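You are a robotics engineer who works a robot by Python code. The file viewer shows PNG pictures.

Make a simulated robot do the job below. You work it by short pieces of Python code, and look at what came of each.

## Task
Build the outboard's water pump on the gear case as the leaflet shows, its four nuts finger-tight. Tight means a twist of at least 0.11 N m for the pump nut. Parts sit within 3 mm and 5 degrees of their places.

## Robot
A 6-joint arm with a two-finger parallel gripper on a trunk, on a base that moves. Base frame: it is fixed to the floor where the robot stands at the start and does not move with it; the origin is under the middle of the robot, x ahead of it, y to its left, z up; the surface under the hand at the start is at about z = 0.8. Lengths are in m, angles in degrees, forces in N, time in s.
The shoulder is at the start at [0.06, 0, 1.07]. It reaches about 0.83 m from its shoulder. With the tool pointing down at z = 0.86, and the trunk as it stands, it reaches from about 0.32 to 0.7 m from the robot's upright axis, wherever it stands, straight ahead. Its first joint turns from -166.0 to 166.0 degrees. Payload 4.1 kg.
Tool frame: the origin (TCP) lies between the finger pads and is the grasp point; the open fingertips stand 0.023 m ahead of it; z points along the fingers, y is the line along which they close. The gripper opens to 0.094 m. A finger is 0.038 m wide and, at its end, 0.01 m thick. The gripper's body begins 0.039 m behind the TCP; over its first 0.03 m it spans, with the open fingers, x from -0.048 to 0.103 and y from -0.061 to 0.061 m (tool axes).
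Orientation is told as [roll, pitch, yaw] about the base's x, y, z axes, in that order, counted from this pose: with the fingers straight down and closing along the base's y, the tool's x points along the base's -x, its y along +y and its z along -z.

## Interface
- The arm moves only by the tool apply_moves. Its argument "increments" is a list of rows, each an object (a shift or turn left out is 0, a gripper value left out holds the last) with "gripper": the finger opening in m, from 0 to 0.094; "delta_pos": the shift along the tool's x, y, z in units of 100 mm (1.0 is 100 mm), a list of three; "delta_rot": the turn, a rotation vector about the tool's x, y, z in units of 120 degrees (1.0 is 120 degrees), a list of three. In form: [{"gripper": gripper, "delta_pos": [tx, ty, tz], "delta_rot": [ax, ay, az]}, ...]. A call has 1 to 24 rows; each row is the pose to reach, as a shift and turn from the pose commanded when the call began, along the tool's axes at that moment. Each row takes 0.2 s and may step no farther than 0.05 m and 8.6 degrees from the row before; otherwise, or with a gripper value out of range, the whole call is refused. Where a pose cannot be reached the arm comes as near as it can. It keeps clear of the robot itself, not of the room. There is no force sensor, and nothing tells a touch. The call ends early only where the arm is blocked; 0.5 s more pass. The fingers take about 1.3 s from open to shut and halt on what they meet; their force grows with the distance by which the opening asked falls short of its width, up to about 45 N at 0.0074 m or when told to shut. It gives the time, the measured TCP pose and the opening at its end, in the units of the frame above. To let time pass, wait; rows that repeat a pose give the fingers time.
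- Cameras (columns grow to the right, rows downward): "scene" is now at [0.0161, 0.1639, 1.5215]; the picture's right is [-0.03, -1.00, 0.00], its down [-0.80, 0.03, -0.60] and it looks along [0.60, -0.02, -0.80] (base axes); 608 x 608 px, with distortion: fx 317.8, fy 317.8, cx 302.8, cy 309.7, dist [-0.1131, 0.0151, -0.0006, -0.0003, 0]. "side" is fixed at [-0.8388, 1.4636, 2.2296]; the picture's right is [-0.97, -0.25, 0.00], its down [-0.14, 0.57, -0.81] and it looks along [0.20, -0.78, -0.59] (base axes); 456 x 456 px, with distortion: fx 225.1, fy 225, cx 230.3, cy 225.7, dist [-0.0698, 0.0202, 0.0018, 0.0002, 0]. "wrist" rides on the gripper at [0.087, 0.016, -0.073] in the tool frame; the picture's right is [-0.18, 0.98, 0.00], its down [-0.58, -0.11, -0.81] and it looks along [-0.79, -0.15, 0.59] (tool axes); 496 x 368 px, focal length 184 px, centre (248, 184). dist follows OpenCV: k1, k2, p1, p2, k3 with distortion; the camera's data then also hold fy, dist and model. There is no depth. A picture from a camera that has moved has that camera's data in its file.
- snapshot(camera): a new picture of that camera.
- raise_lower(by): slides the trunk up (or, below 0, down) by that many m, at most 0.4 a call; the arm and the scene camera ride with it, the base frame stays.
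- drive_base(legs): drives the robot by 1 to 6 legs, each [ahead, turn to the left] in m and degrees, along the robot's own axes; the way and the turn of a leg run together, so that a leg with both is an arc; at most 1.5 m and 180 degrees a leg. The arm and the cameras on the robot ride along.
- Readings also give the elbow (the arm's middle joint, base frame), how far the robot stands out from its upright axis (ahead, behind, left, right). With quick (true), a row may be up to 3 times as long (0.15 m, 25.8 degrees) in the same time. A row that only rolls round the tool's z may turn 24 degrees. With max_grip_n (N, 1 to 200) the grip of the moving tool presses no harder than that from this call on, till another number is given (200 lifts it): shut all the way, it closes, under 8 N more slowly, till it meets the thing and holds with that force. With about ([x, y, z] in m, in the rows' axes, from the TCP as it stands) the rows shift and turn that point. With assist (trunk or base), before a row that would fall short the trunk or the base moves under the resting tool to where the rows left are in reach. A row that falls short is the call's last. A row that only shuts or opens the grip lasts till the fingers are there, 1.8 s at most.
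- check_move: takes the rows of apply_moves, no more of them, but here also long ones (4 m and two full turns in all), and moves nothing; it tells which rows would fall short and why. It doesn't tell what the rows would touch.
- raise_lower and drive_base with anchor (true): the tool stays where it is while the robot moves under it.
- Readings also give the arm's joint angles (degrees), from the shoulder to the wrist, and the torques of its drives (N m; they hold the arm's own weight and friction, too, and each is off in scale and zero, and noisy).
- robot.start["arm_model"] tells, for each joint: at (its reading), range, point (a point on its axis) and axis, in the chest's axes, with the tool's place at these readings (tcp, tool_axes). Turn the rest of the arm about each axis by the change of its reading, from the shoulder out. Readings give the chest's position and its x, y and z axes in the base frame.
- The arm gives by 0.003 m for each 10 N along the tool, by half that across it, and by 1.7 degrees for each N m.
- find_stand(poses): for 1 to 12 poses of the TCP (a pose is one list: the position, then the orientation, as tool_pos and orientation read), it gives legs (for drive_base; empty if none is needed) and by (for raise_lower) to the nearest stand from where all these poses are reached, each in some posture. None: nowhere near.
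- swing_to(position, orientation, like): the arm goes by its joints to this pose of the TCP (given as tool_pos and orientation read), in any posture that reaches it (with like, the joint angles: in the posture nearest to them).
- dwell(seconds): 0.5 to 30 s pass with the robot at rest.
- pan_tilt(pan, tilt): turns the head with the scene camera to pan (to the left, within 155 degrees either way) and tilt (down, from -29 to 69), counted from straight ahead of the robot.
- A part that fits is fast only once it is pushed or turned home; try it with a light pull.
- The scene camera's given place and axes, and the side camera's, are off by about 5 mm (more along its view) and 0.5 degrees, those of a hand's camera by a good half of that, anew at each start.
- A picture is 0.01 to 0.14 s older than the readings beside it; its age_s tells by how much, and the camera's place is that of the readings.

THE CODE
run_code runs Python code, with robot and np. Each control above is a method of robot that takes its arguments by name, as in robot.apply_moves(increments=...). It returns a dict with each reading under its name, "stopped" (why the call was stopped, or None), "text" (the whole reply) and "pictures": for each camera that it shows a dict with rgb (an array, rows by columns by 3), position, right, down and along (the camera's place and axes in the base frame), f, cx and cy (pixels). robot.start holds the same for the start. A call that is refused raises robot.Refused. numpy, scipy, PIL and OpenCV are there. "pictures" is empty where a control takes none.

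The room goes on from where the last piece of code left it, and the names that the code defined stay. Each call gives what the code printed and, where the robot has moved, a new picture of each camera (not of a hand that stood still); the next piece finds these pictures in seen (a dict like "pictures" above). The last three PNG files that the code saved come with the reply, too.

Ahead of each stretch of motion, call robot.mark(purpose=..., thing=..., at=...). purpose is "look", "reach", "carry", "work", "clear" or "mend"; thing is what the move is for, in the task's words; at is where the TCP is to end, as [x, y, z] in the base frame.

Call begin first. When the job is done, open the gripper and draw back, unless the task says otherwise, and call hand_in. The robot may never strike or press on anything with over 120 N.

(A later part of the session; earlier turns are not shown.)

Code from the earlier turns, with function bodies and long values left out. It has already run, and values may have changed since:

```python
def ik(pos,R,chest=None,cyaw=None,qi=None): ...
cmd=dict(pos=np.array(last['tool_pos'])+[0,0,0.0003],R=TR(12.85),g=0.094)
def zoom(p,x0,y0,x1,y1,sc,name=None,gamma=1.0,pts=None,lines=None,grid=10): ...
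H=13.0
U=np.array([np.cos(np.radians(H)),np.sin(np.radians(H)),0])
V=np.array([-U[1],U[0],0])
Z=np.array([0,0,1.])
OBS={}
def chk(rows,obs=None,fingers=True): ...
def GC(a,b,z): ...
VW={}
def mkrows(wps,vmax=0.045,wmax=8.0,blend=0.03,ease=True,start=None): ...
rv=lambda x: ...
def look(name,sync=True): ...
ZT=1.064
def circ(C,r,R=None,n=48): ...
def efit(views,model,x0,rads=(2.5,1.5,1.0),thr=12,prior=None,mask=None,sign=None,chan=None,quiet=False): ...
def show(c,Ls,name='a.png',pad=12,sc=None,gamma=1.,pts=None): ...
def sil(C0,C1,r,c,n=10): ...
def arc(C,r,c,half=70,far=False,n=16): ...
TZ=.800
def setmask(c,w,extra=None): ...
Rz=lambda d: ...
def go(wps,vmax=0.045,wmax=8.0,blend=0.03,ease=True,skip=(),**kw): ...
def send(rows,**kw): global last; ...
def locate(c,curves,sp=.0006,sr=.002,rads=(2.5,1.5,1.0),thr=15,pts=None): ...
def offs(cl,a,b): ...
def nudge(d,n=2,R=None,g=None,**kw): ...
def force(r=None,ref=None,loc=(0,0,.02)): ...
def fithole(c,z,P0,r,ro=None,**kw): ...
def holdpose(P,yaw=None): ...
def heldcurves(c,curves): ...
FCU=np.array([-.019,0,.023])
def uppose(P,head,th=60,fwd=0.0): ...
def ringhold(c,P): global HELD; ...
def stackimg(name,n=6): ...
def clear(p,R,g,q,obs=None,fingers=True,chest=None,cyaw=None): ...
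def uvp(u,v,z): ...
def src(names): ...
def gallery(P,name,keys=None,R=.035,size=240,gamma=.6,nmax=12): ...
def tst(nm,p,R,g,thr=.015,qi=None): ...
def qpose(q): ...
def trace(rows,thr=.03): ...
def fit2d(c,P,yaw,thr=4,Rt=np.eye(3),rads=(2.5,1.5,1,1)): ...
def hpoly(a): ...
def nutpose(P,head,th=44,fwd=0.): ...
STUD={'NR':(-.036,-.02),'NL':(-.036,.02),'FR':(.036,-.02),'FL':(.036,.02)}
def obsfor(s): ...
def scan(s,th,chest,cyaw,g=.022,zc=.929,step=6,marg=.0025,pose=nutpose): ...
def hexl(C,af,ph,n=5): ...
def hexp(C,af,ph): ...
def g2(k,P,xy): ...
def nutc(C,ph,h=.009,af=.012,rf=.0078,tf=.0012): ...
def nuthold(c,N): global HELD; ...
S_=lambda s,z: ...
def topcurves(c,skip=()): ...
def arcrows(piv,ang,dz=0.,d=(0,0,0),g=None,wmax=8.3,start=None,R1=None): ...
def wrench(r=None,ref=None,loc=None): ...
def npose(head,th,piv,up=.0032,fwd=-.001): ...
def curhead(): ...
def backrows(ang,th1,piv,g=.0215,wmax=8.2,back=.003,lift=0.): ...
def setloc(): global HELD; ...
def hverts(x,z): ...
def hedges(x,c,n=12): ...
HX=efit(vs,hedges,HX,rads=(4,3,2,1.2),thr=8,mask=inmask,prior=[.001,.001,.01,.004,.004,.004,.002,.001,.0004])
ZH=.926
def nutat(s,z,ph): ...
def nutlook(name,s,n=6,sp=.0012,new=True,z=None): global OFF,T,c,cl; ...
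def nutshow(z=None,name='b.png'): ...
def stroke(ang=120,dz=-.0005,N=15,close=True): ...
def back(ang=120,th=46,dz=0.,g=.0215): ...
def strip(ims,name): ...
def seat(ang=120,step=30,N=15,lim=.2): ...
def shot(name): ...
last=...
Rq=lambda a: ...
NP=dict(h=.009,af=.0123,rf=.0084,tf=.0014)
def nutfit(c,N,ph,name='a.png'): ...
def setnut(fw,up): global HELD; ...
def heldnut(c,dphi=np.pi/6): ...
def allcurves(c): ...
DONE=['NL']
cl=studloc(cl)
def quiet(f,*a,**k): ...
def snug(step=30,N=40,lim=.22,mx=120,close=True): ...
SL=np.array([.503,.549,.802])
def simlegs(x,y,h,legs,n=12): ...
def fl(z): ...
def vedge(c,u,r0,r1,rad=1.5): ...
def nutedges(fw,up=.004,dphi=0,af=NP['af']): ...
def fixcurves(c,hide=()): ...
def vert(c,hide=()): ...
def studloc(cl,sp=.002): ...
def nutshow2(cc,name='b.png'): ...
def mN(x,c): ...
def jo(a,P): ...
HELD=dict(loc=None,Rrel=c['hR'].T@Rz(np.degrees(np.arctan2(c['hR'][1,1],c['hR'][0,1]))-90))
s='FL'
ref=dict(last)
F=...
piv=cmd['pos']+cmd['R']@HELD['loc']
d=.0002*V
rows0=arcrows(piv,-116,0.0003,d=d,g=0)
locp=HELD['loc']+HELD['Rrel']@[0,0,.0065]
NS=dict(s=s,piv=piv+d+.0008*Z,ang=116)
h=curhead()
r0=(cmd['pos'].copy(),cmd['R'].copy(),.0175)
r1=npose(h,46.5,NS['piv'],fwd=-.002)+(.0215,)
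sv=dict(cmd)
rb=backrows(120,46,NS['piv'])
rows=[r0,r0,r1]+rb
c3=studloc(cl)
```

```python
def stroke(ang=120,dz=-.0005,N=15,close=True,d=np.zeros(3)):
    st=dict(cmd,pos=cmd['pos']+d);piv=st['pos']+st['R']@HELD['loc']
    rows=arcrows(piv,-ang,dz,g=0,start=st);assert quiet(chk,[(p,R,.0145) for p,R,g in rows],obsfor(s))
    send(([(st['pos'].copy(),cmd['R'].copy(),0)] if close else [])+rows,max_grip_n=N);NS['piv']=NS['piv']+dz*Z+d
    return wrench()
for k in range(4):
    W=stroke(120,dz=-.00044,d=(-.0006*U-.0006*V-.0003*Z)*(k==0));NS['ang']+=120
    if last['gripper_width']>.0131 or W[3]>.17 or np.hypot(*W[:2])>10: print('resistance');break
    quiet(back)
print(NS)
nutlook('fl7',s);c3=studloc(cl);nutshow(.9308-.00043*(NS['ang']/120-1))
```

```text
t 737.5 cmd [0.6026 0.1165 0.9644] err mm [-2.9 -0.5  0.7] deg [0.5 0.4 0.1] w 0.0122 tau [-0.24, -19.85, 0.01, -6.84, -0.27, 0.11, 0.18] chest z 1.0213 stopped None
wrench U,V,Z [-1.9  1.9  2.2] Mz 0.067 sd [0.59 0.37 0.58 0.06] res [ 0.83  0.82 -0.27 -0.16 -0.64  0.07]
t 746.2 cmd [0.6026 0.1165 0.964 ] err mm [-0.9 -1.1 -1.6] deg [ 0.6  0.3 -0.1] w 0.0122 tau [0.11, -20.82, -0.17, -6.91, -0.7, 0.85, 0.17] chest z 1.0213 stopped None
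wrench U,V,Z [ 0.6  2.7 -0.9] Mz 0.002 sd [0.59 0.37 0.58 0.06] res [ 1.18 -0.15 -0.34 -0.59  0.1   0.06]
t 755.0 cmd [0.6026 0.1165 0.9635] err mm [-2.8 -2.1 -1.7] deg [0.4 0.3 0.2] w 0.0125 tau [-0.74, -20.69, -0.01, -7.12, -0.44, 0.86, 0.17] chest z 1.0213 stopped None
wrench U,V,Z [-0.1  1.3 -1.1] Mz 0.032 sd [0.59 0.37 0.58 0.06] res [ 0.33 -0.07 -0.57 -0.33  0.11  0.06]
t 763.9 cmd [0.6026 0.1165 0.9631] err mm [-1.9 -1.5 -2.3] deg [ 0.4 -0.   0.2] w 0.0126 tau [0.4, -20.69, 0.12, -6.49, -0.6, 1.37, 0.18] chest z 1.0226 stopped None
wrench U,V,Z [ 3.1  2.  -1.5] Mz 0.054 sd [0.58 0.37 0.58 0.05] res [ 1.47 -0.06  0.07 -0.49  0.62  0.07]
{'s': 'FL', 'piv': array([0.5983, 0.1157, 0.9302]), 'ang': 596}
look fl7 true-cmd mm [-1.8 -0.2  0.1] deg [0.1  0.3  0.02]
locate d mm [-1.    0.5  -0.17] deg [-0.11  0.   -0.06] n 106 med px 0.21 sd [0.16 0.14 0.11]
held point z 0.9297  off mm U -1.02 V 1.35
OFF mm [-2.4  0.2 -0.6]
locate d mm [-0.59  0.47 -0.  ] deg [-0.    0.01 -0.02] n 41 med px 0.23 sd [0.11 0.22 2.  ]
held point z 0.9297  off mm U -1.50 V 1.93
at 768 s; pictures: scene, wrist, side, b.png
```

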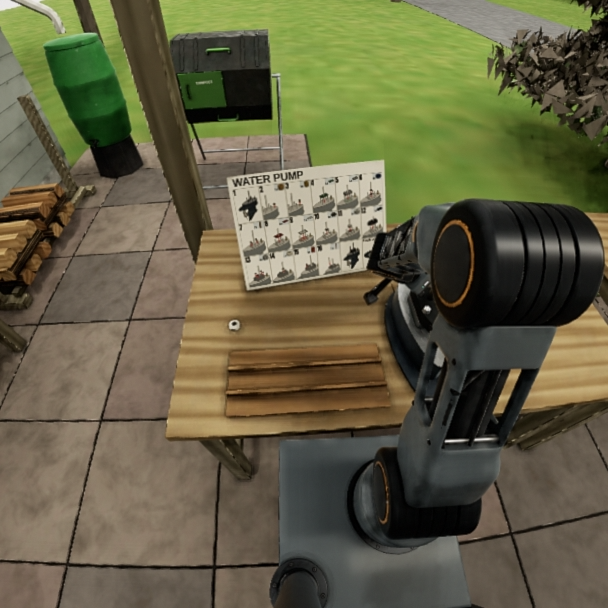

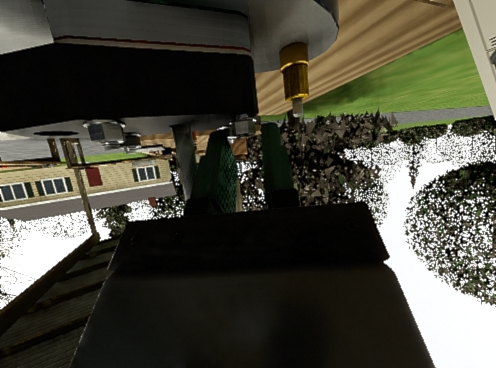

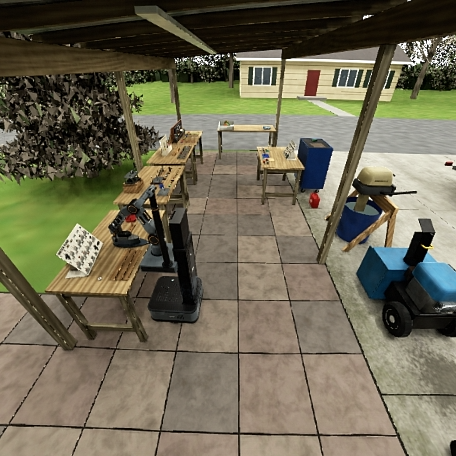

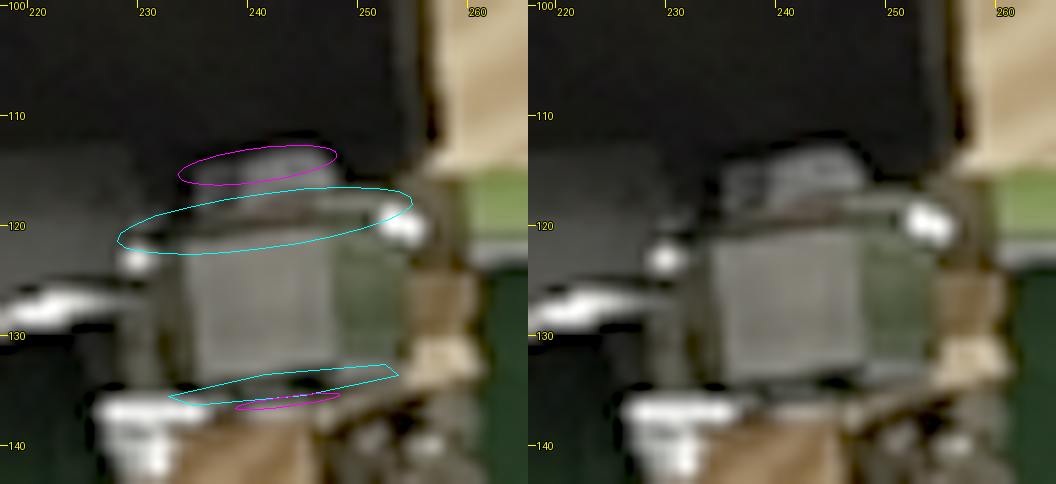

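```python
for k in range(7):
    W=stroke(120,dz=-.00044,d=(.0005*U-.0002*V-.0004*Z)*(k==0));NS['ang']+=120
    if last['gripper_width']>.0130 or W[3]>.16 or np.hypot(*W[:2])>10: print('resistance');break
    quiet(back)
print(NS)
nutlook('fl8',s);c3=studloc(cl);nutshow(.9308-.00043*(NS['ang']/120-1))
```

```text
t 772.9 cmd [0.6031 0.1164 0.9622] err mm [-1.6 -1.5 -0.2] deg [0.6 0.3 0. ] w 0.0124 tau [0.69, -19.15, -0.06, -6.6, -0.67, 0.49, 0.11] chest z 1.0226 stopped None
wrench U,V,Z [0.9 3.3 2.2] Mz -0.068 sd [0.59 0.37 0.58 0.06] res [ 1.76  1.54 -0.04 -0.56 -0.26  0.  ]
t 781.8 cmd [0.6031 0.1164 0.9618] err mm [-2.8 -1.1 -1. ] deg [ 0.4  0.3 -0.2] w 0.0125 tau [0.16, -20.86, 0.0, -6.85, -0.58, 0.74, 0.17] chest z 1.0226 stopped None
wrench U,V,Z [ 0.2  2.5 -0.5] Mz 0.024 sd [0.58 0.37 0.58 0.06] res [ 1.23 -0.2  -0.3  -0.47 -0.01  0.06]
t 791.0 cmd [0.6031 0.1164 0.9614] err mm [-3.9 -1.5 -1.3] deg [0.3 0.5 0.2] w 0.0125 tau [-0.43, -20.83, -0.07, -8.49, -0.62, 0.06, 0.19] chest z 1.0215 stopped None
wrench U,V,Z [-4.6  3.2 -0.7] Mz 0.018 sd [0.58 0.37 0.58 0.06] res [ 0.64 -0.17 -1.94 -0.51 -0.69  0.08]
t 800.0 cmd [0.6031 0.1164 0.9609] err mm [-0.5 -0.8 -1. ] deg [0.4 0.5 0.2] w 0.0122 tau [1.14, -20.77, -0.02, -7.58, -1.26, 0.24, 0.25] chest z 1.0216 stopped None
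wrench U,V,Z [-1.8  6.  -0.1] Mz 0.013 sd [0.59 0.37 0.58 0.06] res [ 2.21 -0.04 -1.03 -1.15 -0.51  0.14]
t 808.7 cmd [0.6031 0.1164 0.9605] err mm [-3.4 -1.1  0.3] deg [0.3 0.4 0.4] w 0.0127 tau [-0.89, -18.74, -0.08, -7.26, -0.51, -0.25, 0.19] chest z 1.0216 stopped None
wrench U,V,Z [-3.3  2.4  3.5] Mz 0.009 sd [0.58 0.37 0.58 0.06] res [ 0.18  1.94 -0.71 -0.4  -1.    0.08]
t 817.7 cmd [0.6031 0.1164 0.96  ] err mm [-2.3 -0.1 -1.1] deg [ 0.3  0.3 -0.2] w 0.0123 tau [0.52, -18.83, -0.09, -6.61, -0.73, 0.34, 0.23] chest z 1.0216 stopped None
wrench U,V,Z [0.3 3.6 2.8] Mz 0.068 sd [0.58 0.37 0.58 0.06] res [ 1.59  1.86 -0.07 -0.62 -0.41  0.12]
t 826.4 cmd [0.6031 0.1164 0.9596] err mm [-3.1 -1.9 -2.4] deg [0.4 0.4 0.4] w 0.0127 tau [-0.74, -21.41, -0.09, -6.39, -0.61, 0.75, 0.26] chest z 1.0216 stopped None
wrench U,V,Z [-0.   1.8 -0.8] Mz 0.110 sd [0.58 0.37 0.58 0.06] res [ 0.33 -0.76  0.14 -0.5   0.    0.15]
{'s': 'FL', 'piv': array([0.5988, 0.1156, 0.9268]), 'ang': 1436}
look fl8 true-cmd mm [-2.7 -2.3 -1.5] deg [0.02 0.17 0.13]
locate d mm [ 0.83 -0.78 -0.36] deg [-0.05  0.09 -0.09] n 98 med px 0.2 sd [0.17 0.17 0.12]
held point z 0.9254  off mm U -0.27 V -0.98
OFF mm [-1.7 -1.8 -1.4]
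locate d mm [-0.74  0.49 -0.  ] deg [-0.01  0.01 -0.03] n 40 med px 0.23 sd [0.1  0.21 2.  ]
held point z 0.9254  off mm U -0.89 V -0.34
at 831 s; pictures: scene, wrist, side, b.png
```

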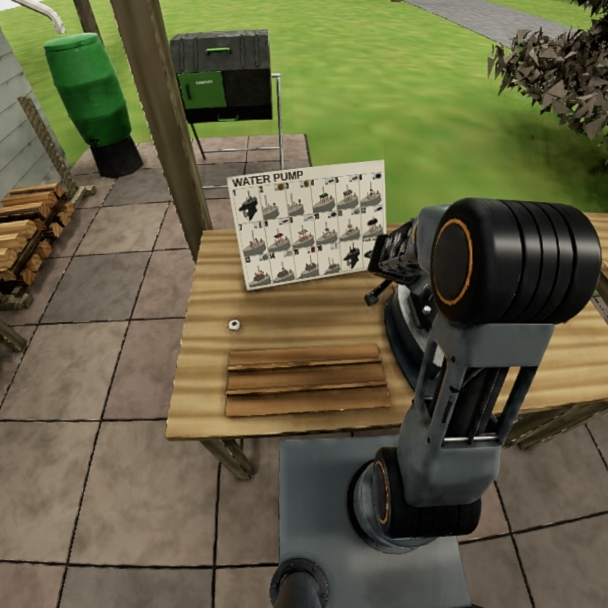

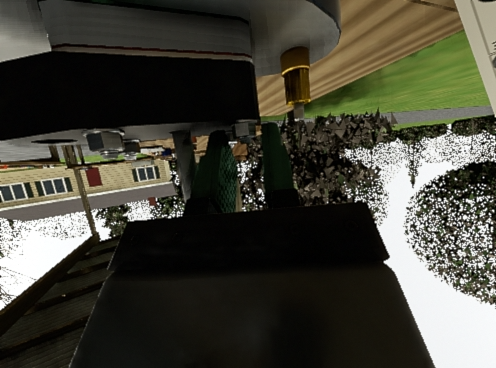

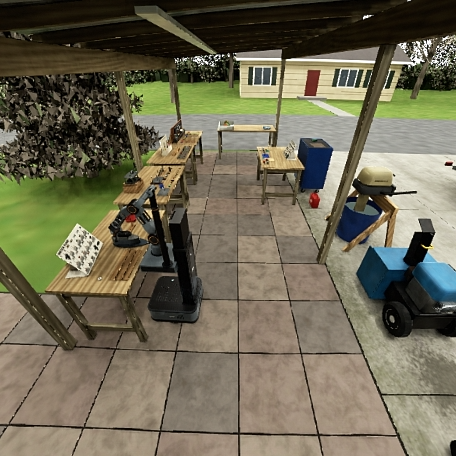

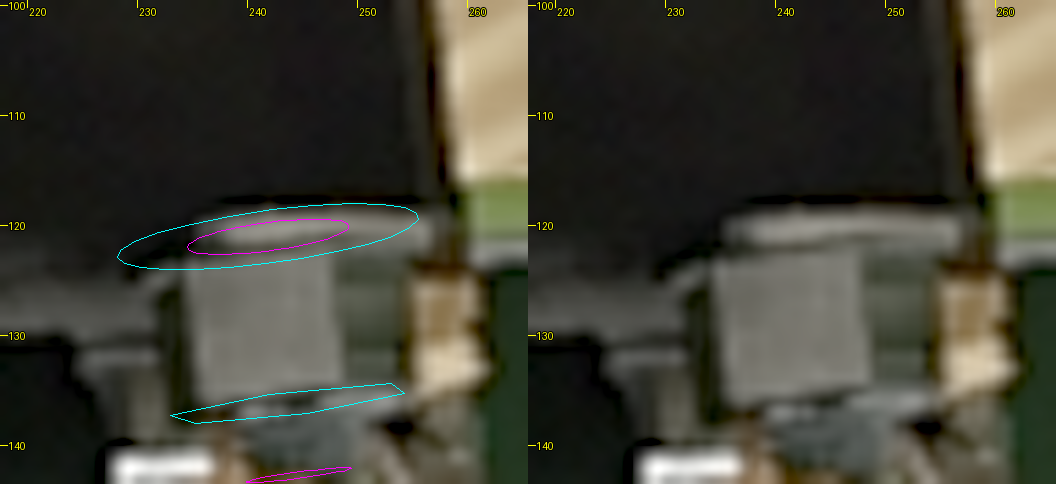

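```python
snug(mx=120,lim=.29)
shot('fl9').save('b.png')
```

```text
t 833.4 cmd [0.598  0.1199 0.9596] err mm [-1.5 -1.4 -1.3] deg [0.4 0.2 0. ] w 0.0121 tau [-0.4, -19.07, 0.03, -7.88, -1.32, 0.94, 0.02] chest z 1.0211 stopped None
wrench U,V,Z [ 0.2  1.2 -7.1] Mz -0.114 sd [0.51 0.49 0.64 0.05] res [ 0.67 -3.82 -1.61 -0.82  0.5  -0.09]
t 834.9 cmd [0.6003 0.1197 0.9595] err mm [-3.  -1.1 -0.3] deg [0.5 0.1 0.3] w 0.0122 tau [-0.18, -19.68, -0.05, -7.94, -1.12, 1.04, 0.24] chest z 1.0211 stopped None
wrench U,V,Z [-0.5  1.7 -4.9] Mz 0.164 sd [0.44 0.45 0.58 0.05] res [ 0.89 -2.01 -1.6  -0.64  0.5   0.13]
t 836.2 cmd [0.6021 0.1185 0.9595] err mm [-2.5 -0.9 -2.4] deg [0.4 0.2 0.5] w 0.0124 tau [0.49, -22.04, 0.06, -8.66, -1.24, 0.45, 0.35] chest z 1.0212 stopped None
wrench U,V,Z [-3.8  3.9 -4.2] Mz 0.215 sd [0.5  0.4  0.57 0.05] res [ 1.56 -2.46 -2.21 -0.9  -0.21  0.24]
t 837.6 cmd [0.6031 0.1164 0.9594] err mm [-2.  -1.7 -1.1] deg [ 0.7 -0.1  0.3] w 0.0131 tau [0.77, -21.88, -0.12, -7.9, -0.68, 1.26, 0.35] chest z 1.0211 stopped None
wrench U,V,Z [ 0.4  3.2 -4. ] Mz 0.272 sd [0.58 0.37 0.58 0.05] res [ 1.84 -1.24 -1.36 -0.57  0.51  0.24]
snug 120 total 1556
look fl9 true-cmd mm [-2.1 -1.3 -1.1] deg [ 0.61 -0.1   0.38]
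at 838 s; pictures: scene, wrist, side, b.png
```

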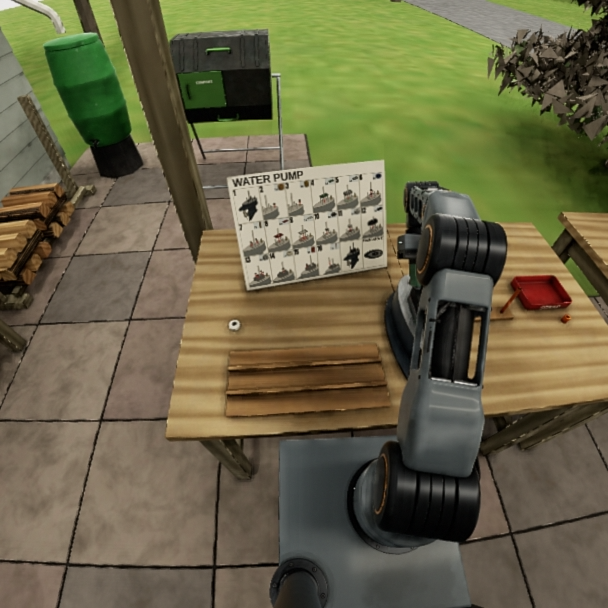

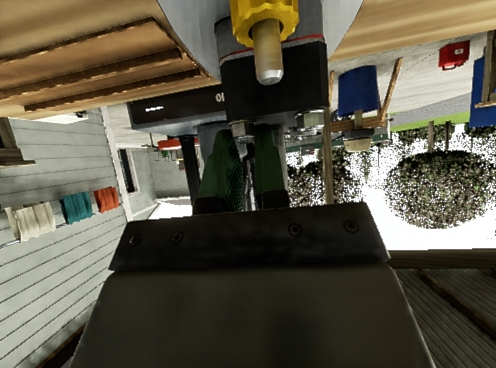

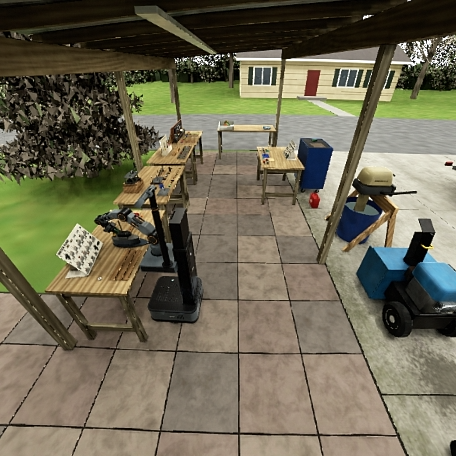

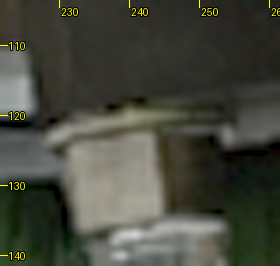

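```python
DONE.append('FL');OBS['nuts']=(np.vstack([circ(S_(k,z),.008,n=12) for k in DONE for z in(.927,.935)]),0)
a=np.rot90(VW['n2a']['cal']['rgb'],2);zoom(a,225,95,496,255,4,'a.png',gamma=.9)
gallery(SL+.003*Z,'b.png',R=.025)
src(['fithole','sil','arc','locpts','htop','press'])
```

```text
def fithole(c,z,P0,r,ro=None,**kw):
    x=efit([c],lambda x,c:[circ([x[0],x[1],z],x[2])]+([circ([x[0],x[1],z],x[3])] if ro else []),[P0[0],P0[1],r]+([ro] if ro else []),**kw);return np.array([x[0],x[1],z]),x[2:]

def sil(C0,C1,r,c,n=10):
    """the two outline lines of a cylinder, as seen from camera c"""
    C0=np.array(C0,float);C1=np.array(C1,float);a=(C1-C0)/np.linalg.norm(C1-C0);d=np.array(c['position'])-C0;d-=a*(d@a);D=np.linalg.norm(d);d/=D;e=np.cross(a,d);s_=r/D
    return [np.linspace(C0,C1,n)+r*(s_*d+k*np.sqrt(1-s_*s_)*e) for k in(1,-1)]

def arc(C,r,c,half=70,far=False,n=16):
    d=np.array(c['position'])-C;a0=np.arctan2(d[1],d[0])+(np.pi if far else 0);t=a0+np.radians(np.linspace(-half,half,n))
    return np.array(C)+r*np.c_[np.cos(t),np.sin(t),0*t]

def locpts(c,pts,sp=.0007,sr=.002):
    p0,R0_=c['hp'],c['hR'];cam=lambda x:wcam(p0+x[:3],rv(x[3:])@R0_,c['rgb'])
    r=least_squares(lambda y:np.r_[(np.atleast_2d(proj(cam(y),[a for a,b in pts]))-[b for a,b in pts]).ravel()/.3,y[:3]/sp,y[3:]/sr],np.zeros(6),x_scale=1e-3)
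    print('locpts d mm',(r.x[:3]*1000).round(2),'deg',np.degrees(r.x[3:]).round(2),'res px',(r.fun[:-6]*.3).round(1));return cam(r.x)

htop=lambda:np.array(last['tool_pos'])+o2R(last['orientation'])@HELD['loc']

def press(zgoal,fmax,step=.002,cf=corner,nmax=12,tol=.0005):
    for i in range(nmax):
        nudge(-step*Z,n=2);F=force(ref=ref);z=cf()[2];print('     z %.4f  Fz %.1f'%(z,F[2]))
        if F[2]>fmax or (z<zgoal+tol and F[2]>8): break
at 838 s; pictures: a.png, b.png
```

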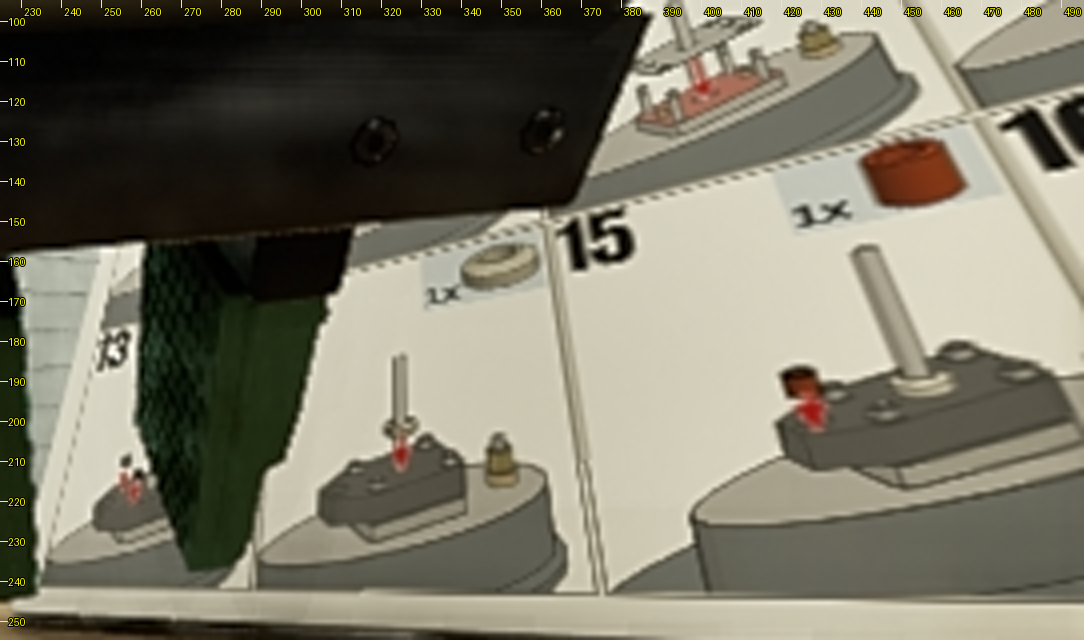

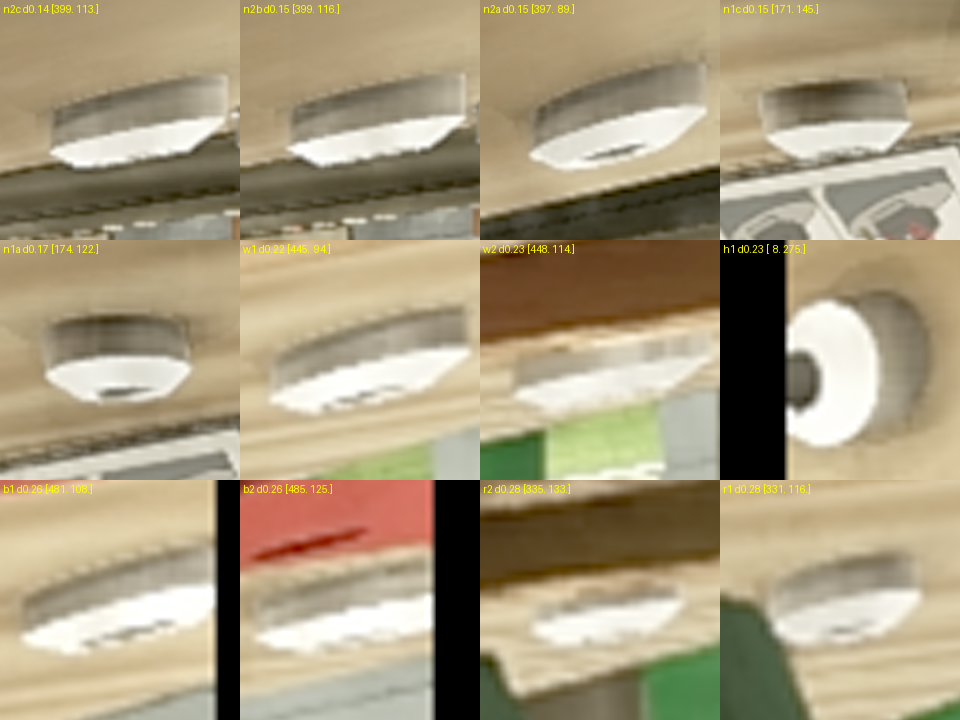

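```python
vs=[VW[k]['cal'] for k in('n2c','n2b','n2a','n1c','n1b','n1a')]
def mS(x,c):
    C=np.array([x[0],x[1],0]);return sil(C+(TZ+.001)*Z,C+(TZ+x[3]-.001)*Z,x[2],c,5)+[arc(C+(TZ+x[3])*Z,x[2],c,70)]
xs=efit(vs,mS,[.503,.549,.014,.007],rads=(4,3,2,1.5),thr=10)
C=np.array([xs[0],xs[1],TZ])
cc=VW['n1a']['cal'];show(cc,[circ(C,xs[2]),circ(C+xs[3]*Z,xs[2]),(circ(C+.011*Z,.009),1),(circ(C+.011*Z,.006),1)],'a.png',pad=8)
cc=VW['n1c']['cal'];show(cc,[circ(C,xs[2]),circ(C+xs[3]*Z,xs[2]),(circ(C+.011*Z,.009),1),(circ(C+.011*Z,.006),1)],'b.png',pad=8)
for hh in(0,10,20,30): tst('sl %d'%hh,*uppose(C+.002*Z,hh,60,-.002),.042)
for hh in(-35,-45,-55,-70,0,15):
    tst('top %d'%hh,*uppose(GC(0,0,1.076),H+hh,60,-.003),.03);tst('low %d'%hh,*uppose(GC(0,0,.928),H+hh,60,-.003),.033)
```

```text
fit [0.50046, 0.54989, 0.01363, 0.00786] n 145 med px 0.41 sd mm [0.08 0.15 0.07 0.05]
show a.png origin 148 103 sc 14
show b.png origin 143 127 sc 14
  sl 0         [-53.3  47.5   0.  106.6 -98.6  52.2 -29.9] 0.0 {'bench': (0.002, 'hand')}
  sl 10        [ -51.2   45.2    0.   112.3 -113.5   48.3  -24. ] 0.0 {'bench': (0.002, 'hand')}
  sl 20        [ -48.4   43.4    0.   116.8 -129.9   45.8  -17.5] 0.0 {'bench': (0.002, 'hand')}
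  sl 30        [ -44.7   42.2    0.   120.1 -147.5   44.5  -10.9] 0.0 {'bench': (0.002, 'hand')}
  top -35      [ 12.7 -14.5   0.  135.  -86.5  17.9 -83. ] 0.0 {'shaft': (0.0139, 'finger')}
  low -35      [  12.7    7.5    0.   144.8 -147.7   35.   -16.7] 0.0 {'shaft': (0.011, 'finger'), 'studs': (0.003, 'finger'), 'stack': (0.0023, 'finger'), 'nuts': (0.0021, 'finger')}
  top -45      [  7.3 -11.8   0.  132.7 -82.2  31.  -79.1] 0.0 {'shaft': (0.0139, 'finger')}
  low -45      [   7.3    9.4    0.   142.1 -126.4   39.4  -26.3] 0.0 {'shaft': (0.011, 'finger'), 'studs': (0.0068, 'finger'), 'stack': (0.0023, 'finger'), 'nuts': (0.0051, 'finger')}
  top -55      [  3.1  -8.1   0.  129.2 -77.9  42.9 -75.3] 0.0 {'shaft': (0.0139, 'finger')}
  low -55      [   3.1   12.1    0.   138.2 -109.2   44.9  -32.8] 0.0 {'shaft': (0.011, 'finger'), 'studs': (0.0045, 'finger'), 'stack': (0.0023, 'finger'), 'nuts': (0.006, 'finger')}
  top -70      [ -0.8  -1.3   0.  122.2 -71.4  58.7 -70. ] 0.0 {'shaft': (0.0139, 'finger')}
  low -70      [ -0.8  16.9   0.  130.6 -89.4  54.1 -38.3] 0.0 {'shaft': (0.011, 'finger'), 'studs': (0.0016, 'finger'), 'stack': (0.0023, 'finger'), 'nuts': (0.003, 'finger')}
  top 0        [ 33.8 -12.    0.  132.8  82.4  30.4  79.3] 0.0 {'shaft': (0.0139, 'finger')}
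  low 0        [ 33.8   9.3   0.  142.3 127.4  39.1  25.9] 0.0 {'shaft': (0.011, 'finger'), 'studs': (0.004, 'finger'), 'stack': (0.0028, 'finger'), 'nuts': (0.0055, 'finger')}
  top 15       [ 39.7  -6.2   0.  127.3  76.   47.9  73.6] 0.0 {'shaft': (0.0139, 'finger')}
  low 15       [ 39.7  13.4   0.  136.1 102.6  47.6  34.8] 0.0 {'shaft': (0.011, 'finger'), 'studs': (0.0008, 'finger'), 'stack': (0.0023, 'finger'), 'nuts': (0.0023, 'finger')}
at 838 s; pictures: a.png, b.png
```

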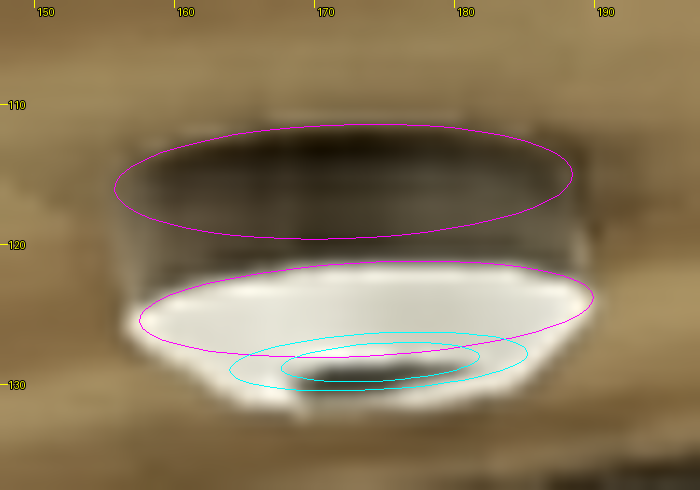

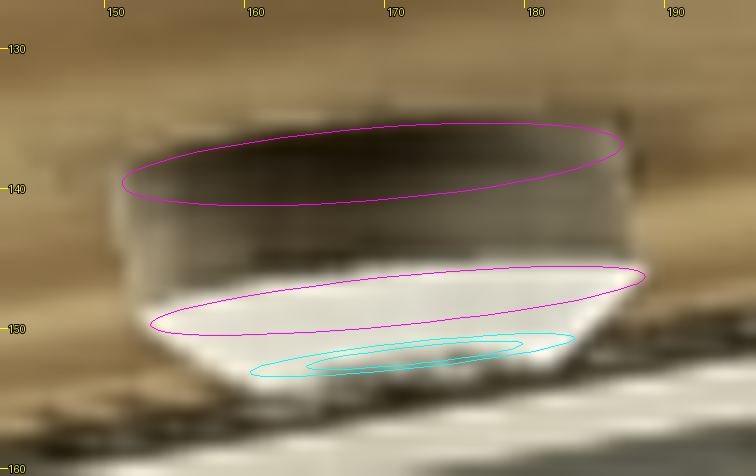

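```python
SL=np.array([.5005,.5499,.8018]);HD=8;h=curhead()
r0=(cmd['pos'].copy(),cmd['R'].copy(),.0175)
wA=npose(h,46,NS['piv']+.02*Z+.004*V,fwd=-.016)+(.022,)
wB=nutpose(GC(.065,.075,.985),h+25,44)+(.03,)
pB,RB=uppose(SL+.03*Z,HD,62,-.005)
qa=ik(wB[0],wB[1],qi=last['joint angles'])[0];qb=ik(pB,RB,qi=[-51,44,0,112,-113,48,-24])[0];print(qa,qb)
for a in np.linspace(0,1,9):
    q=qa+(qb-qa)*a;p,R=qpose(q);print(round(a,2),np.round([p@U,p@V,p[2]],3),'th',np.degrees(np.arccos(-R[2,2])).round(),{k:v for k,v in clear(p,R,.04,q).items() if v[0]<.05})
```

```text
[  2.1  44.6   0.   64.4 -19.5 110.6 153. ] [ -52.5   41.4    0.   113.3 -109.    50.4  -27.3]
0.0 [0.639 0.038 1.015] th 44.0 {}
0.12 [0.648 0.06  0.994] th 48.0 {}
0.25 [0.661 0.088 0.977] th 54.0 {}
0.38 [0.675 0.125 0.964] th 60.0 {}
0.5 [0.686 0.173 0.951] th 65.0 {}
0.62 [0.688 0.232 0.935] th 68.0 {}
0.75 [0.676 0.299 0.915] th 69.0 {}
0.88 [0.644 0.368 0.89 ] th 67.0 {}
1.0 [0.592 0.428 0.859] th 62.0 {'bench': (0.0316, 'hand')}
at 838 s; pictures: none, as the robot has not moved
```

```python
wps=[wA,wB]
for a in np.linspace(0,1,9)[1:]:
    p,R=qpose(qa+(qb-qa)*a);wps.append((p-.03*np.sin(np.pi*a)*U+.01*np.sin(np.pi*a)*Z,R,.042))
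wps[-1]=(pB,RB,.042)
rows=mkrows(wps,vmax=.045,wmax=8.3,blend=.012);assert chk([r0]+rows,{k:v for k,v in OBS.items() if k not in('nuts','studs')})
robot.mark(purpose='clear',thing='pump nut on the far left stud',at=list(wA[0]))
send([r0])
robot.mark(purpose='reach',thing='slinger ring',at=list(uppose(SL,HD,62)[0]))
send(rows)
c=look('s1');c=stackimg('s1',3)
P,rr=fithole(c,.812,SL,.006,rads=(5,3,2,1.2));show(c,[circ(P,rr[0]),circ(P-.004*Z,.014),(circ(P,.009),1)],'a.png');print(P,rr)
```

```text
rows 44 ik 0 q end [ -52.5   41.4    0.   113.3 -109.    50.4  -27.3] max step 6.0 clear {'shaft': (0.0067, 'finger', 0), 'rod': (0.0374, 'finger', 0), 'stack': (0.0041, 'finger', 0), 'bench': (0.0318, 'hand', 43)}
t 839.1 cmd [0.6031 0.1164 0.9594] err mm [-1.1 -1.6 -1.7] deg [0.  0.1 0.2] w 0.0173 tau [-1.02, -20.27, -0.01, -6.46, -0.2, 0.82, 0.13] chest z 1.0211 stopped None
t 844.1 cmd [0.6004 0.3233 0.9578] err mm [-2.1 -1.3 -1. ] deg [ 0.4 -0.   0.3] w 0.0421 tau [-1.28, -18.18, 0.15, -5.65, -0.72, 0.85, 0.11] chest z 1.0211 stopped None
t 848.6 cmd [0.4843 0.5476 0.8594] err mm [ 0.9 -0.9 -1.7] deg [ 0.5 -0.   0.5] w 0.0421 tau [-0.72, -16.78, -0.15, -4.74, -0.49, 0.92, 0.17] chest z 1.0211 stopped None
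look s1 true-cmd mm [ 1.3 -1.2 -0.4] deg [ 0.47 -0.08  0.43]
fit [0.50124, 0.54909, 0.00656] n 45 med px 0.17 sd mm [0.1  0.09 0.07]
show a.png origin 228 140 sc 14
[0.5012 0.5491 0.812 ] [0.0066]
at 849 s; pictures: scene, wrist, side, a.png
```

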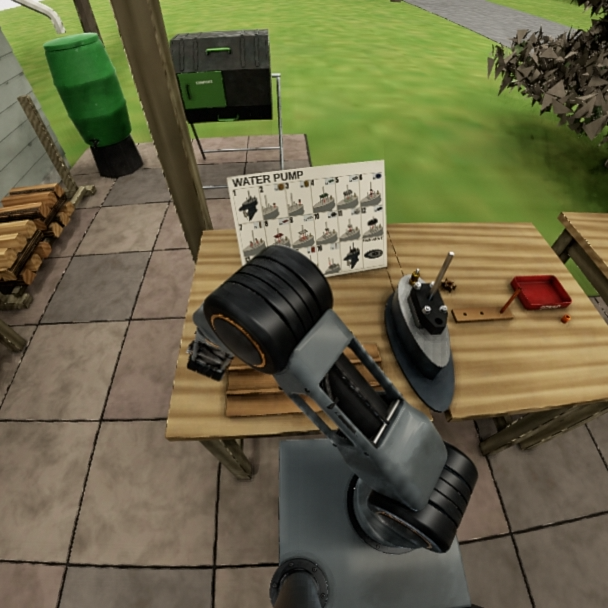

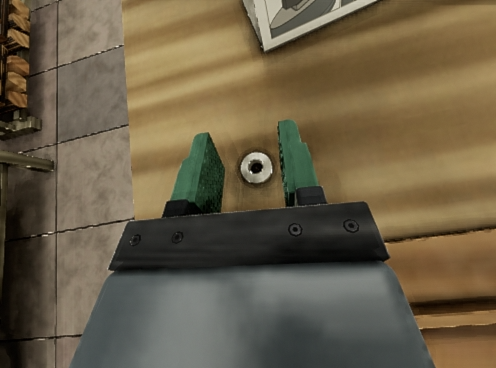

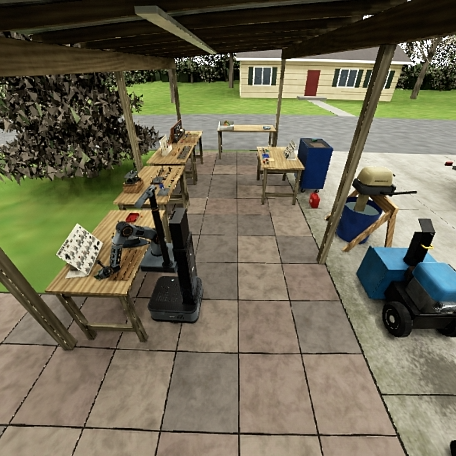

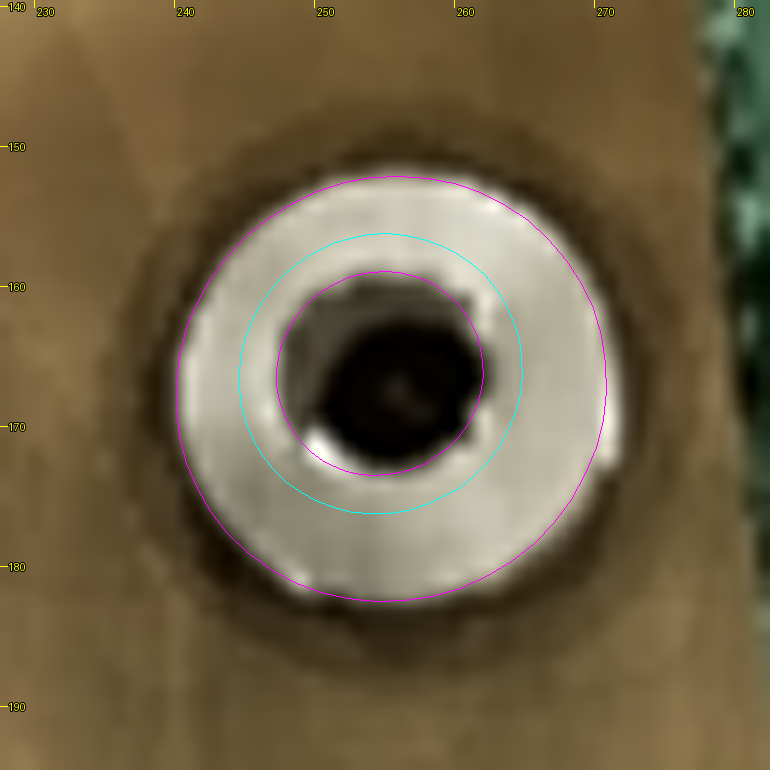

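```python
SL=np.r_[P[:2],.8028]
go([uppose(SL+.008*Z,HD,62,0)+(.042,),uppose(SL,HD,62,.0005)+(.042,)],vmax=.014);force()
c=look('s2',sync=False)
P,rr=fithole(c,.8078,SL,.014,rads=(4,3,2,1.2));print(P,rr,'corner',c['hp']+c['hR']@FCU,(P-(c['hp']+c['hR']@FCU))@Rz(HD))
show(c,[circ(P,rr[0])],'a.png',pad=25)
```

```text
rows 4 ik 0 q end [ -51.7   46.3    0.   111.2 -112.    51.   -23.7] max step 2.4 clear {'bench': (0.0028, 'hand', 3)}
t 849.7 cmd [0.4905 0.5476 0.8304] err mm [-1.7 -1.1 -2.3] deg [-0.1 -0.1 -0.4] w 0.0421 tau [-1.64, -17.66, 0.15, -5.03, -0.24, 1.04, 0.05] chest z 1.0211 stopped None
force U,V,Z [ 1.6  0.1 -1.7] tau res [-0.57  0.78 -0.21 -0.01  0.27 -0.06]
look s2 true-cmd mm [-1.8 -1.3 -1.7] deg [-0.11 -0.12 -0.27]
fit [0.50073, 0.54795, 0.01405] n 49 med px 0.11 sd mm [0.06 0.06 0.04]
[0.5007 0.5479 0.8078] [0.0141] corner [0.5    0.5477 0.8011] [0.0008 0.0001 0.0067]
show a.png origin 207 120 sc 10
at 850 s; pictures: scene, wrist, side, a.png
```

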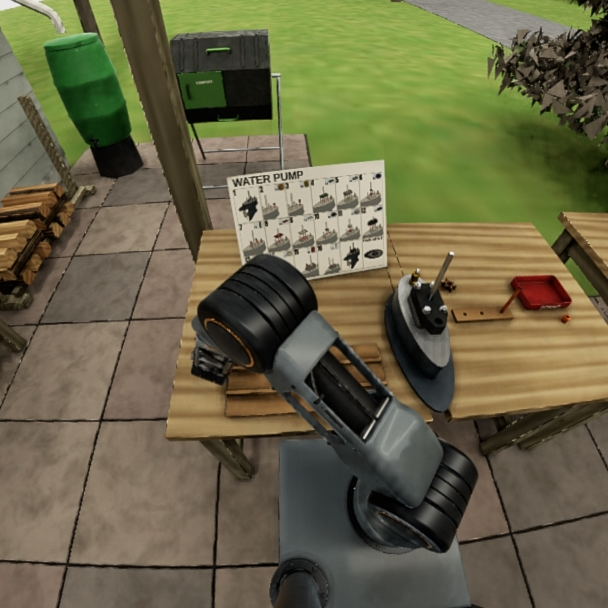

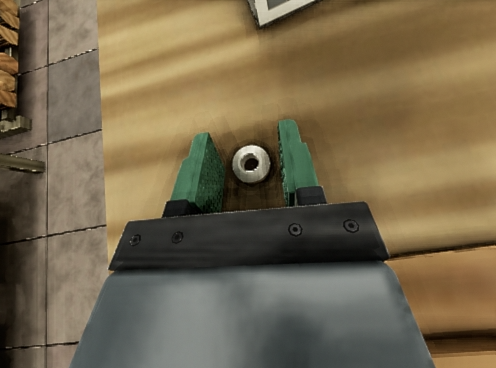

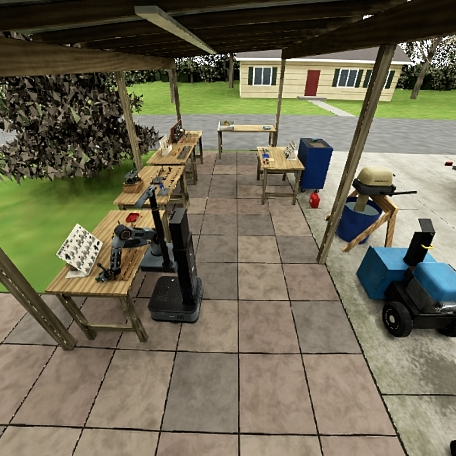

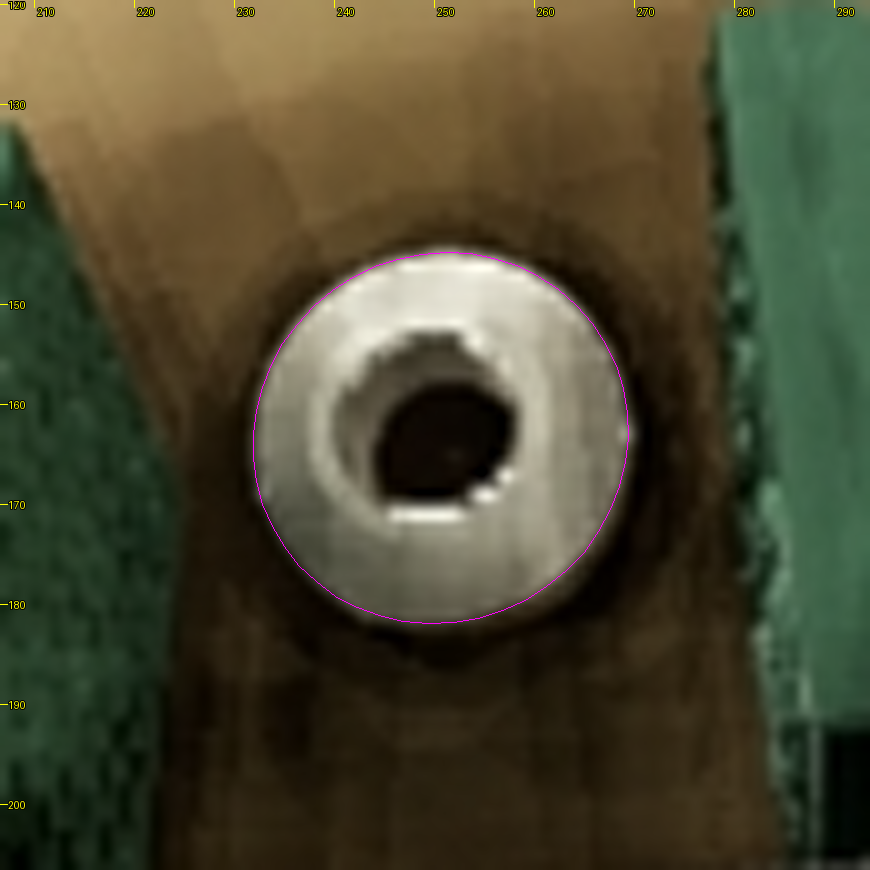

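```python
p=cmd['pos']+.0007*Z+.0008*Rz(HD)@[1,0,0];R=cmd['R'].copy()
send([(p,R,.042),(p,R,0)],max_grip_n=20)
c=look('s3',sync=False);c=stackimg('s3',3)
x=efit([c],lambda x,c:[circ([x[0],x[1],.812],x[2]),circ([x[0],x[1],.8078],.0141)],[P[0],P[1],.0066],rads=(3,2,1.2))
P=np.array([x[0],x[1],TZ]);ringhold(c,P);print((P-(c['hp']+c['hR']@FCU))@Rz(HD))
def slc(c): return heldcurves(c,[circ([0,0,.012],.0066),circ([0,0,.0078],.0141),circ([0,0,0],.0064)])
show(c,slc(c),'a.png',pad=20)
HS=H-48
wps=[holdpose(P+.04*Z,HD),holdpose(uvp(.585,.33,.95),-3),holdpose(GC(-.01,.14,1.07),-22),holdpose(GC(-.004,.03,1.092),HS+2),holdpose(GC(0,0,1.078),HS)]
rows=mkrows(wps,vmax=.044,blend=.035);print(chk([(p,R,.028) for p,R,g in rows]));trace(rows)
```

```text
t 851.3 cmd [0.4913 0.5477 0.8311] err mm [-2.5  1.5 -1.2] deg [-0.1  0.4 -0.1] w 0.0261 tau [-0.54, -17.67, 0.05, -4.36, -0.36, 0.94, 0.13] chest z 1.0211 stopped None
look s3 true-cmd mm [-2.2  0.3 -0.9] deg [-0.16  0.34 -0.13]
fit [0.50032, 0.54945, 0.00671] n 77 med px 0.23 sd mm [0.06 0.07 0.07]
ring in hand [-0.0211  0.0001  0.0244]
[ 0.0002 -0.0001 -0.0025]
show a.png origin 212 126 sc 11
rows 18 ik 0 q end [  5.9 -10.7   0.  131.7 -83.7  35.2 -75.7] max step 7.2 clear {'shaft': (0.0161, 'finger', 17), 'bench': (0.016, 'hand', 0)}
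True
0 [0.027 0.466 0.844] [ -51.7   44.1    0.   111.8 -110.8   50.4  -25.6]  {'bench': (0.016, 'hand')}
1 [0.025 0.463 0.869] [ -51.6   39.6    0.   113.7 -108.5   49.3  -29. ]  {}
2 [0.019 0.439 0.902] [ -50.7   33.     0.   118.  -104.4   49.6  -32.3]  {}
3 [0.012 0.412 0.933] [ -49.5   26.2    0.   122.1 -100.4   50.   -36. ]  {}
4 [0.006 0.385 0.964] [-48.   19.5   0.  125.5 -96.1  50.4 -40.5]  {}
5 [0.001 0.353 0.99 ] [-45.6  13.2   0.  128.9 -93.   50.6 -44.4]  {}
6 [-0.003  0.316  1.01 ] [-42.1   7.4   0.  132.1 -91.3  50.2 -47.7]  {}
7 [-0.007  0.28   1.029] [-38.    1.7   0.  134.7 -89.4  49.5 -51.8]  {}
8 [-0.01   0.243  1.049] [-33.3  -3.7   0.  136.5 -87.4  48.5 -56.6]  {}
9 [-0.014  0.206  1.068] [-28.   -8.7   0.  137.5 -85.1  47.1 -62.1]  {}
10 [-0.017  0.169  1.088] [-22.1 -13.    0.  137.6 -82.5  45.4 -68.1]  {}
11 [-0.018  0.131  1.103] [-15.4 -15.4   0.  136.9 -80.7  43.2 -73.1]  {}
12 [-0.015  0.09   1.112] [ -8.2 -15.4   0.  135.2 -79.9  41.  -76.2]  {}
13 [-0.013  0.049  1.12 ] [ -1.1 -14.3   0.  132.8 -79.2  38.9 -78.9]  {}
14 [-0.01   0.026  1.116] [  2.9 -12.6   0.  132.  -80.8  36.9 -78.1]  {'shaft': (0.0232, 'finger')}
15 [-0.008  0.015  1.111] [  4.9 -11.4   0.  131.8 -82.7  35.8 -76.6]  {'shaft': (0.0167, 'finger')}
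16 [-0.008  0.01   1.109] [  5.6 -10.9   0.  131.8 -83.4  35.3 -75.9]  {'shaft': (0.0157, 'finger')}
17 [-0.008  0.009  1.108] [  5.9 -10.7   0.  131.7 -83.7  35.2 -75.7]  {'shaft': (0.0155, 'finger')}
at 851 s; pictures: scene, wrist, side, a.png
```

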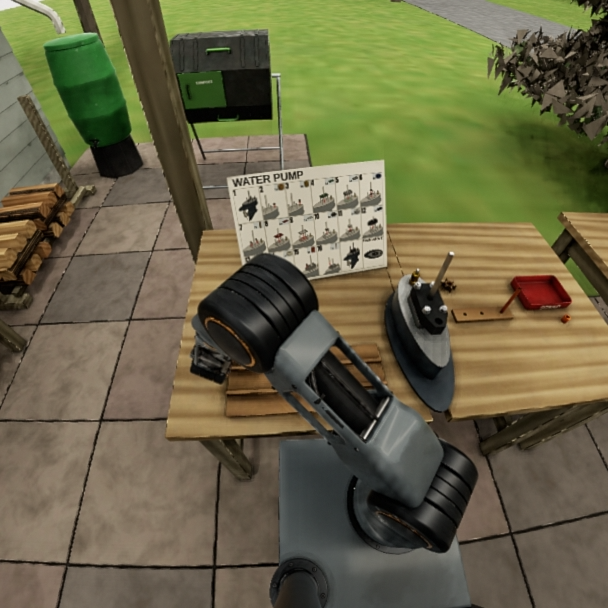

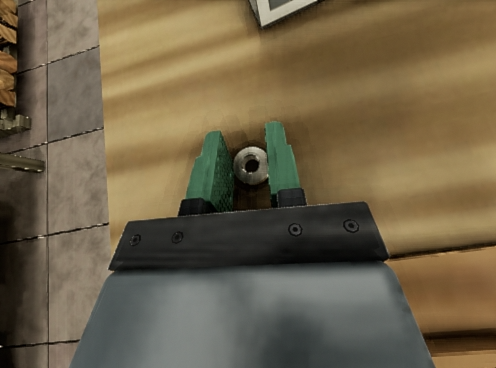

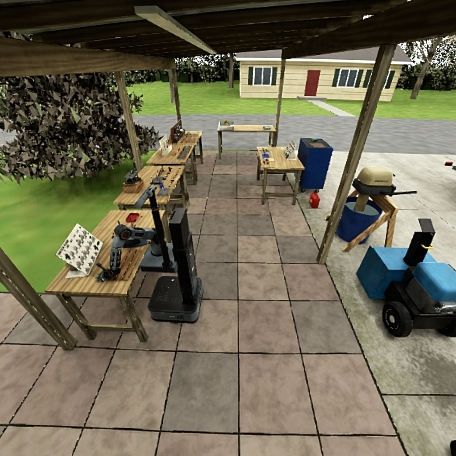

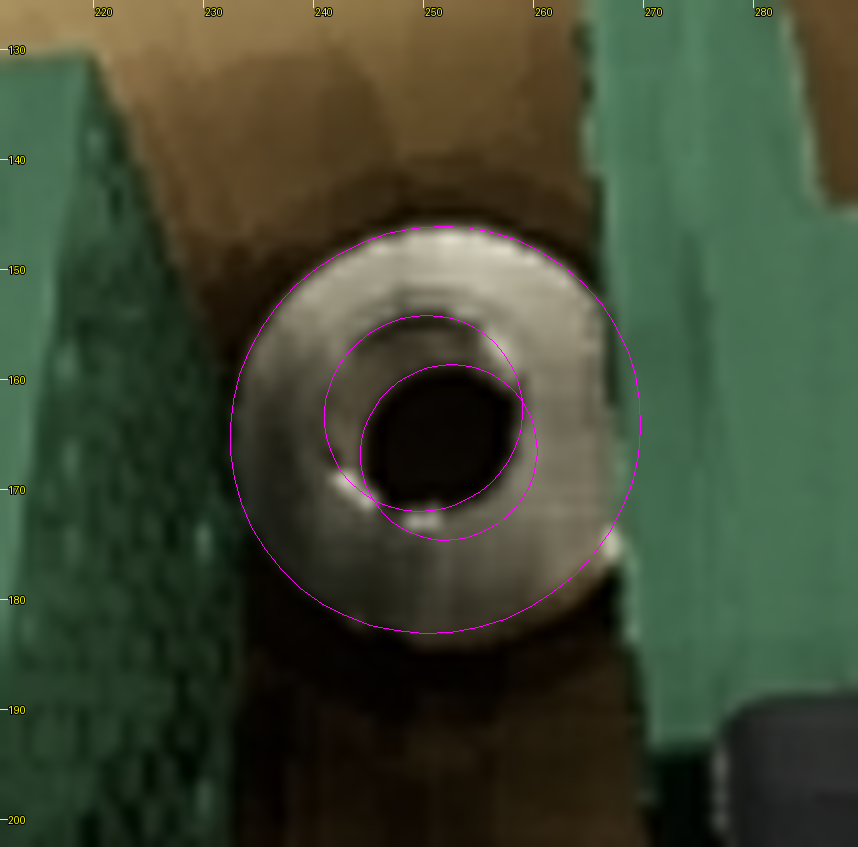

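```python
wps[-1]=holdpose(GC(0,0,1.075),HS)
rows=mkrows(wps,vmax=.044,blend=.035);assert chk([(p,R,.028) for p,R,g in rows])
robot.mark(purpose='carry',thing='slinger ring onto the shaft',at=list(holdpose(GC(0,0,ZH),HS)[0]))
send(rows);ref=dict(last);force()
c=look('s4',sync=False);c=stackimg('s4',5)
def downcurves(c):
    L=hedges(HX,c)
    for k in STUD: L+=[circ(S_(k,ZH+.0007),NP['rf'],n=16)]
    return L
setmask(c,last['gripper_width'],[np.vstack(slc(c))])
cl=locate(c,downcurves,sp=.002,thr=10,rads=(4,2.5,1.5,1));offs(cl,0,0)
show(cl,downcurves(cl)+[(L,1) for L in slc(cl)]+[(circ(GC(0,0,ZT),.005),2)],'a.png',pad=10,gamma=.7)
```

```text
rows 18 ik 0 q end [  5.9 -10.5   0.  132.  -84.5  35.1 -74.7] max step 7.2 clear {'shaft': (0.0139, 'finger', 17), 'bench': (0.016, 'hand', 0)}
t 855.2 cmd [0.557  0.094  1.1052] err mm [-4.  -0.8 -0.4] deg [-0.4  0.3 -0.1] w 0.0261 tau [-1.7, -6.7, -0.1, -7.93, -0.7, 0.41, 0.14] chest z 1.0211 stopped None
force U,V,Z [ 1.6 -1.7 -2.5] tau res [-0.64 -0.4  -0.34 -0.27  0.16  0.03]
look s4 true-cmd mm [-4.4 -1.1 -0.4] deg [-0.45  0.26 -0.05]
locate d mm [0.   1.69 0.18] deg [ 0.02 -0.    0.  ] n 8 med px 0.05 sd [0.83 0.53 1.95]
held point z 1.0748  off mm U -4.38 V 1.37
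show a.png origin 222 136 sc 9
at 855 s; pictures: scene, wrist, side, a.png
```

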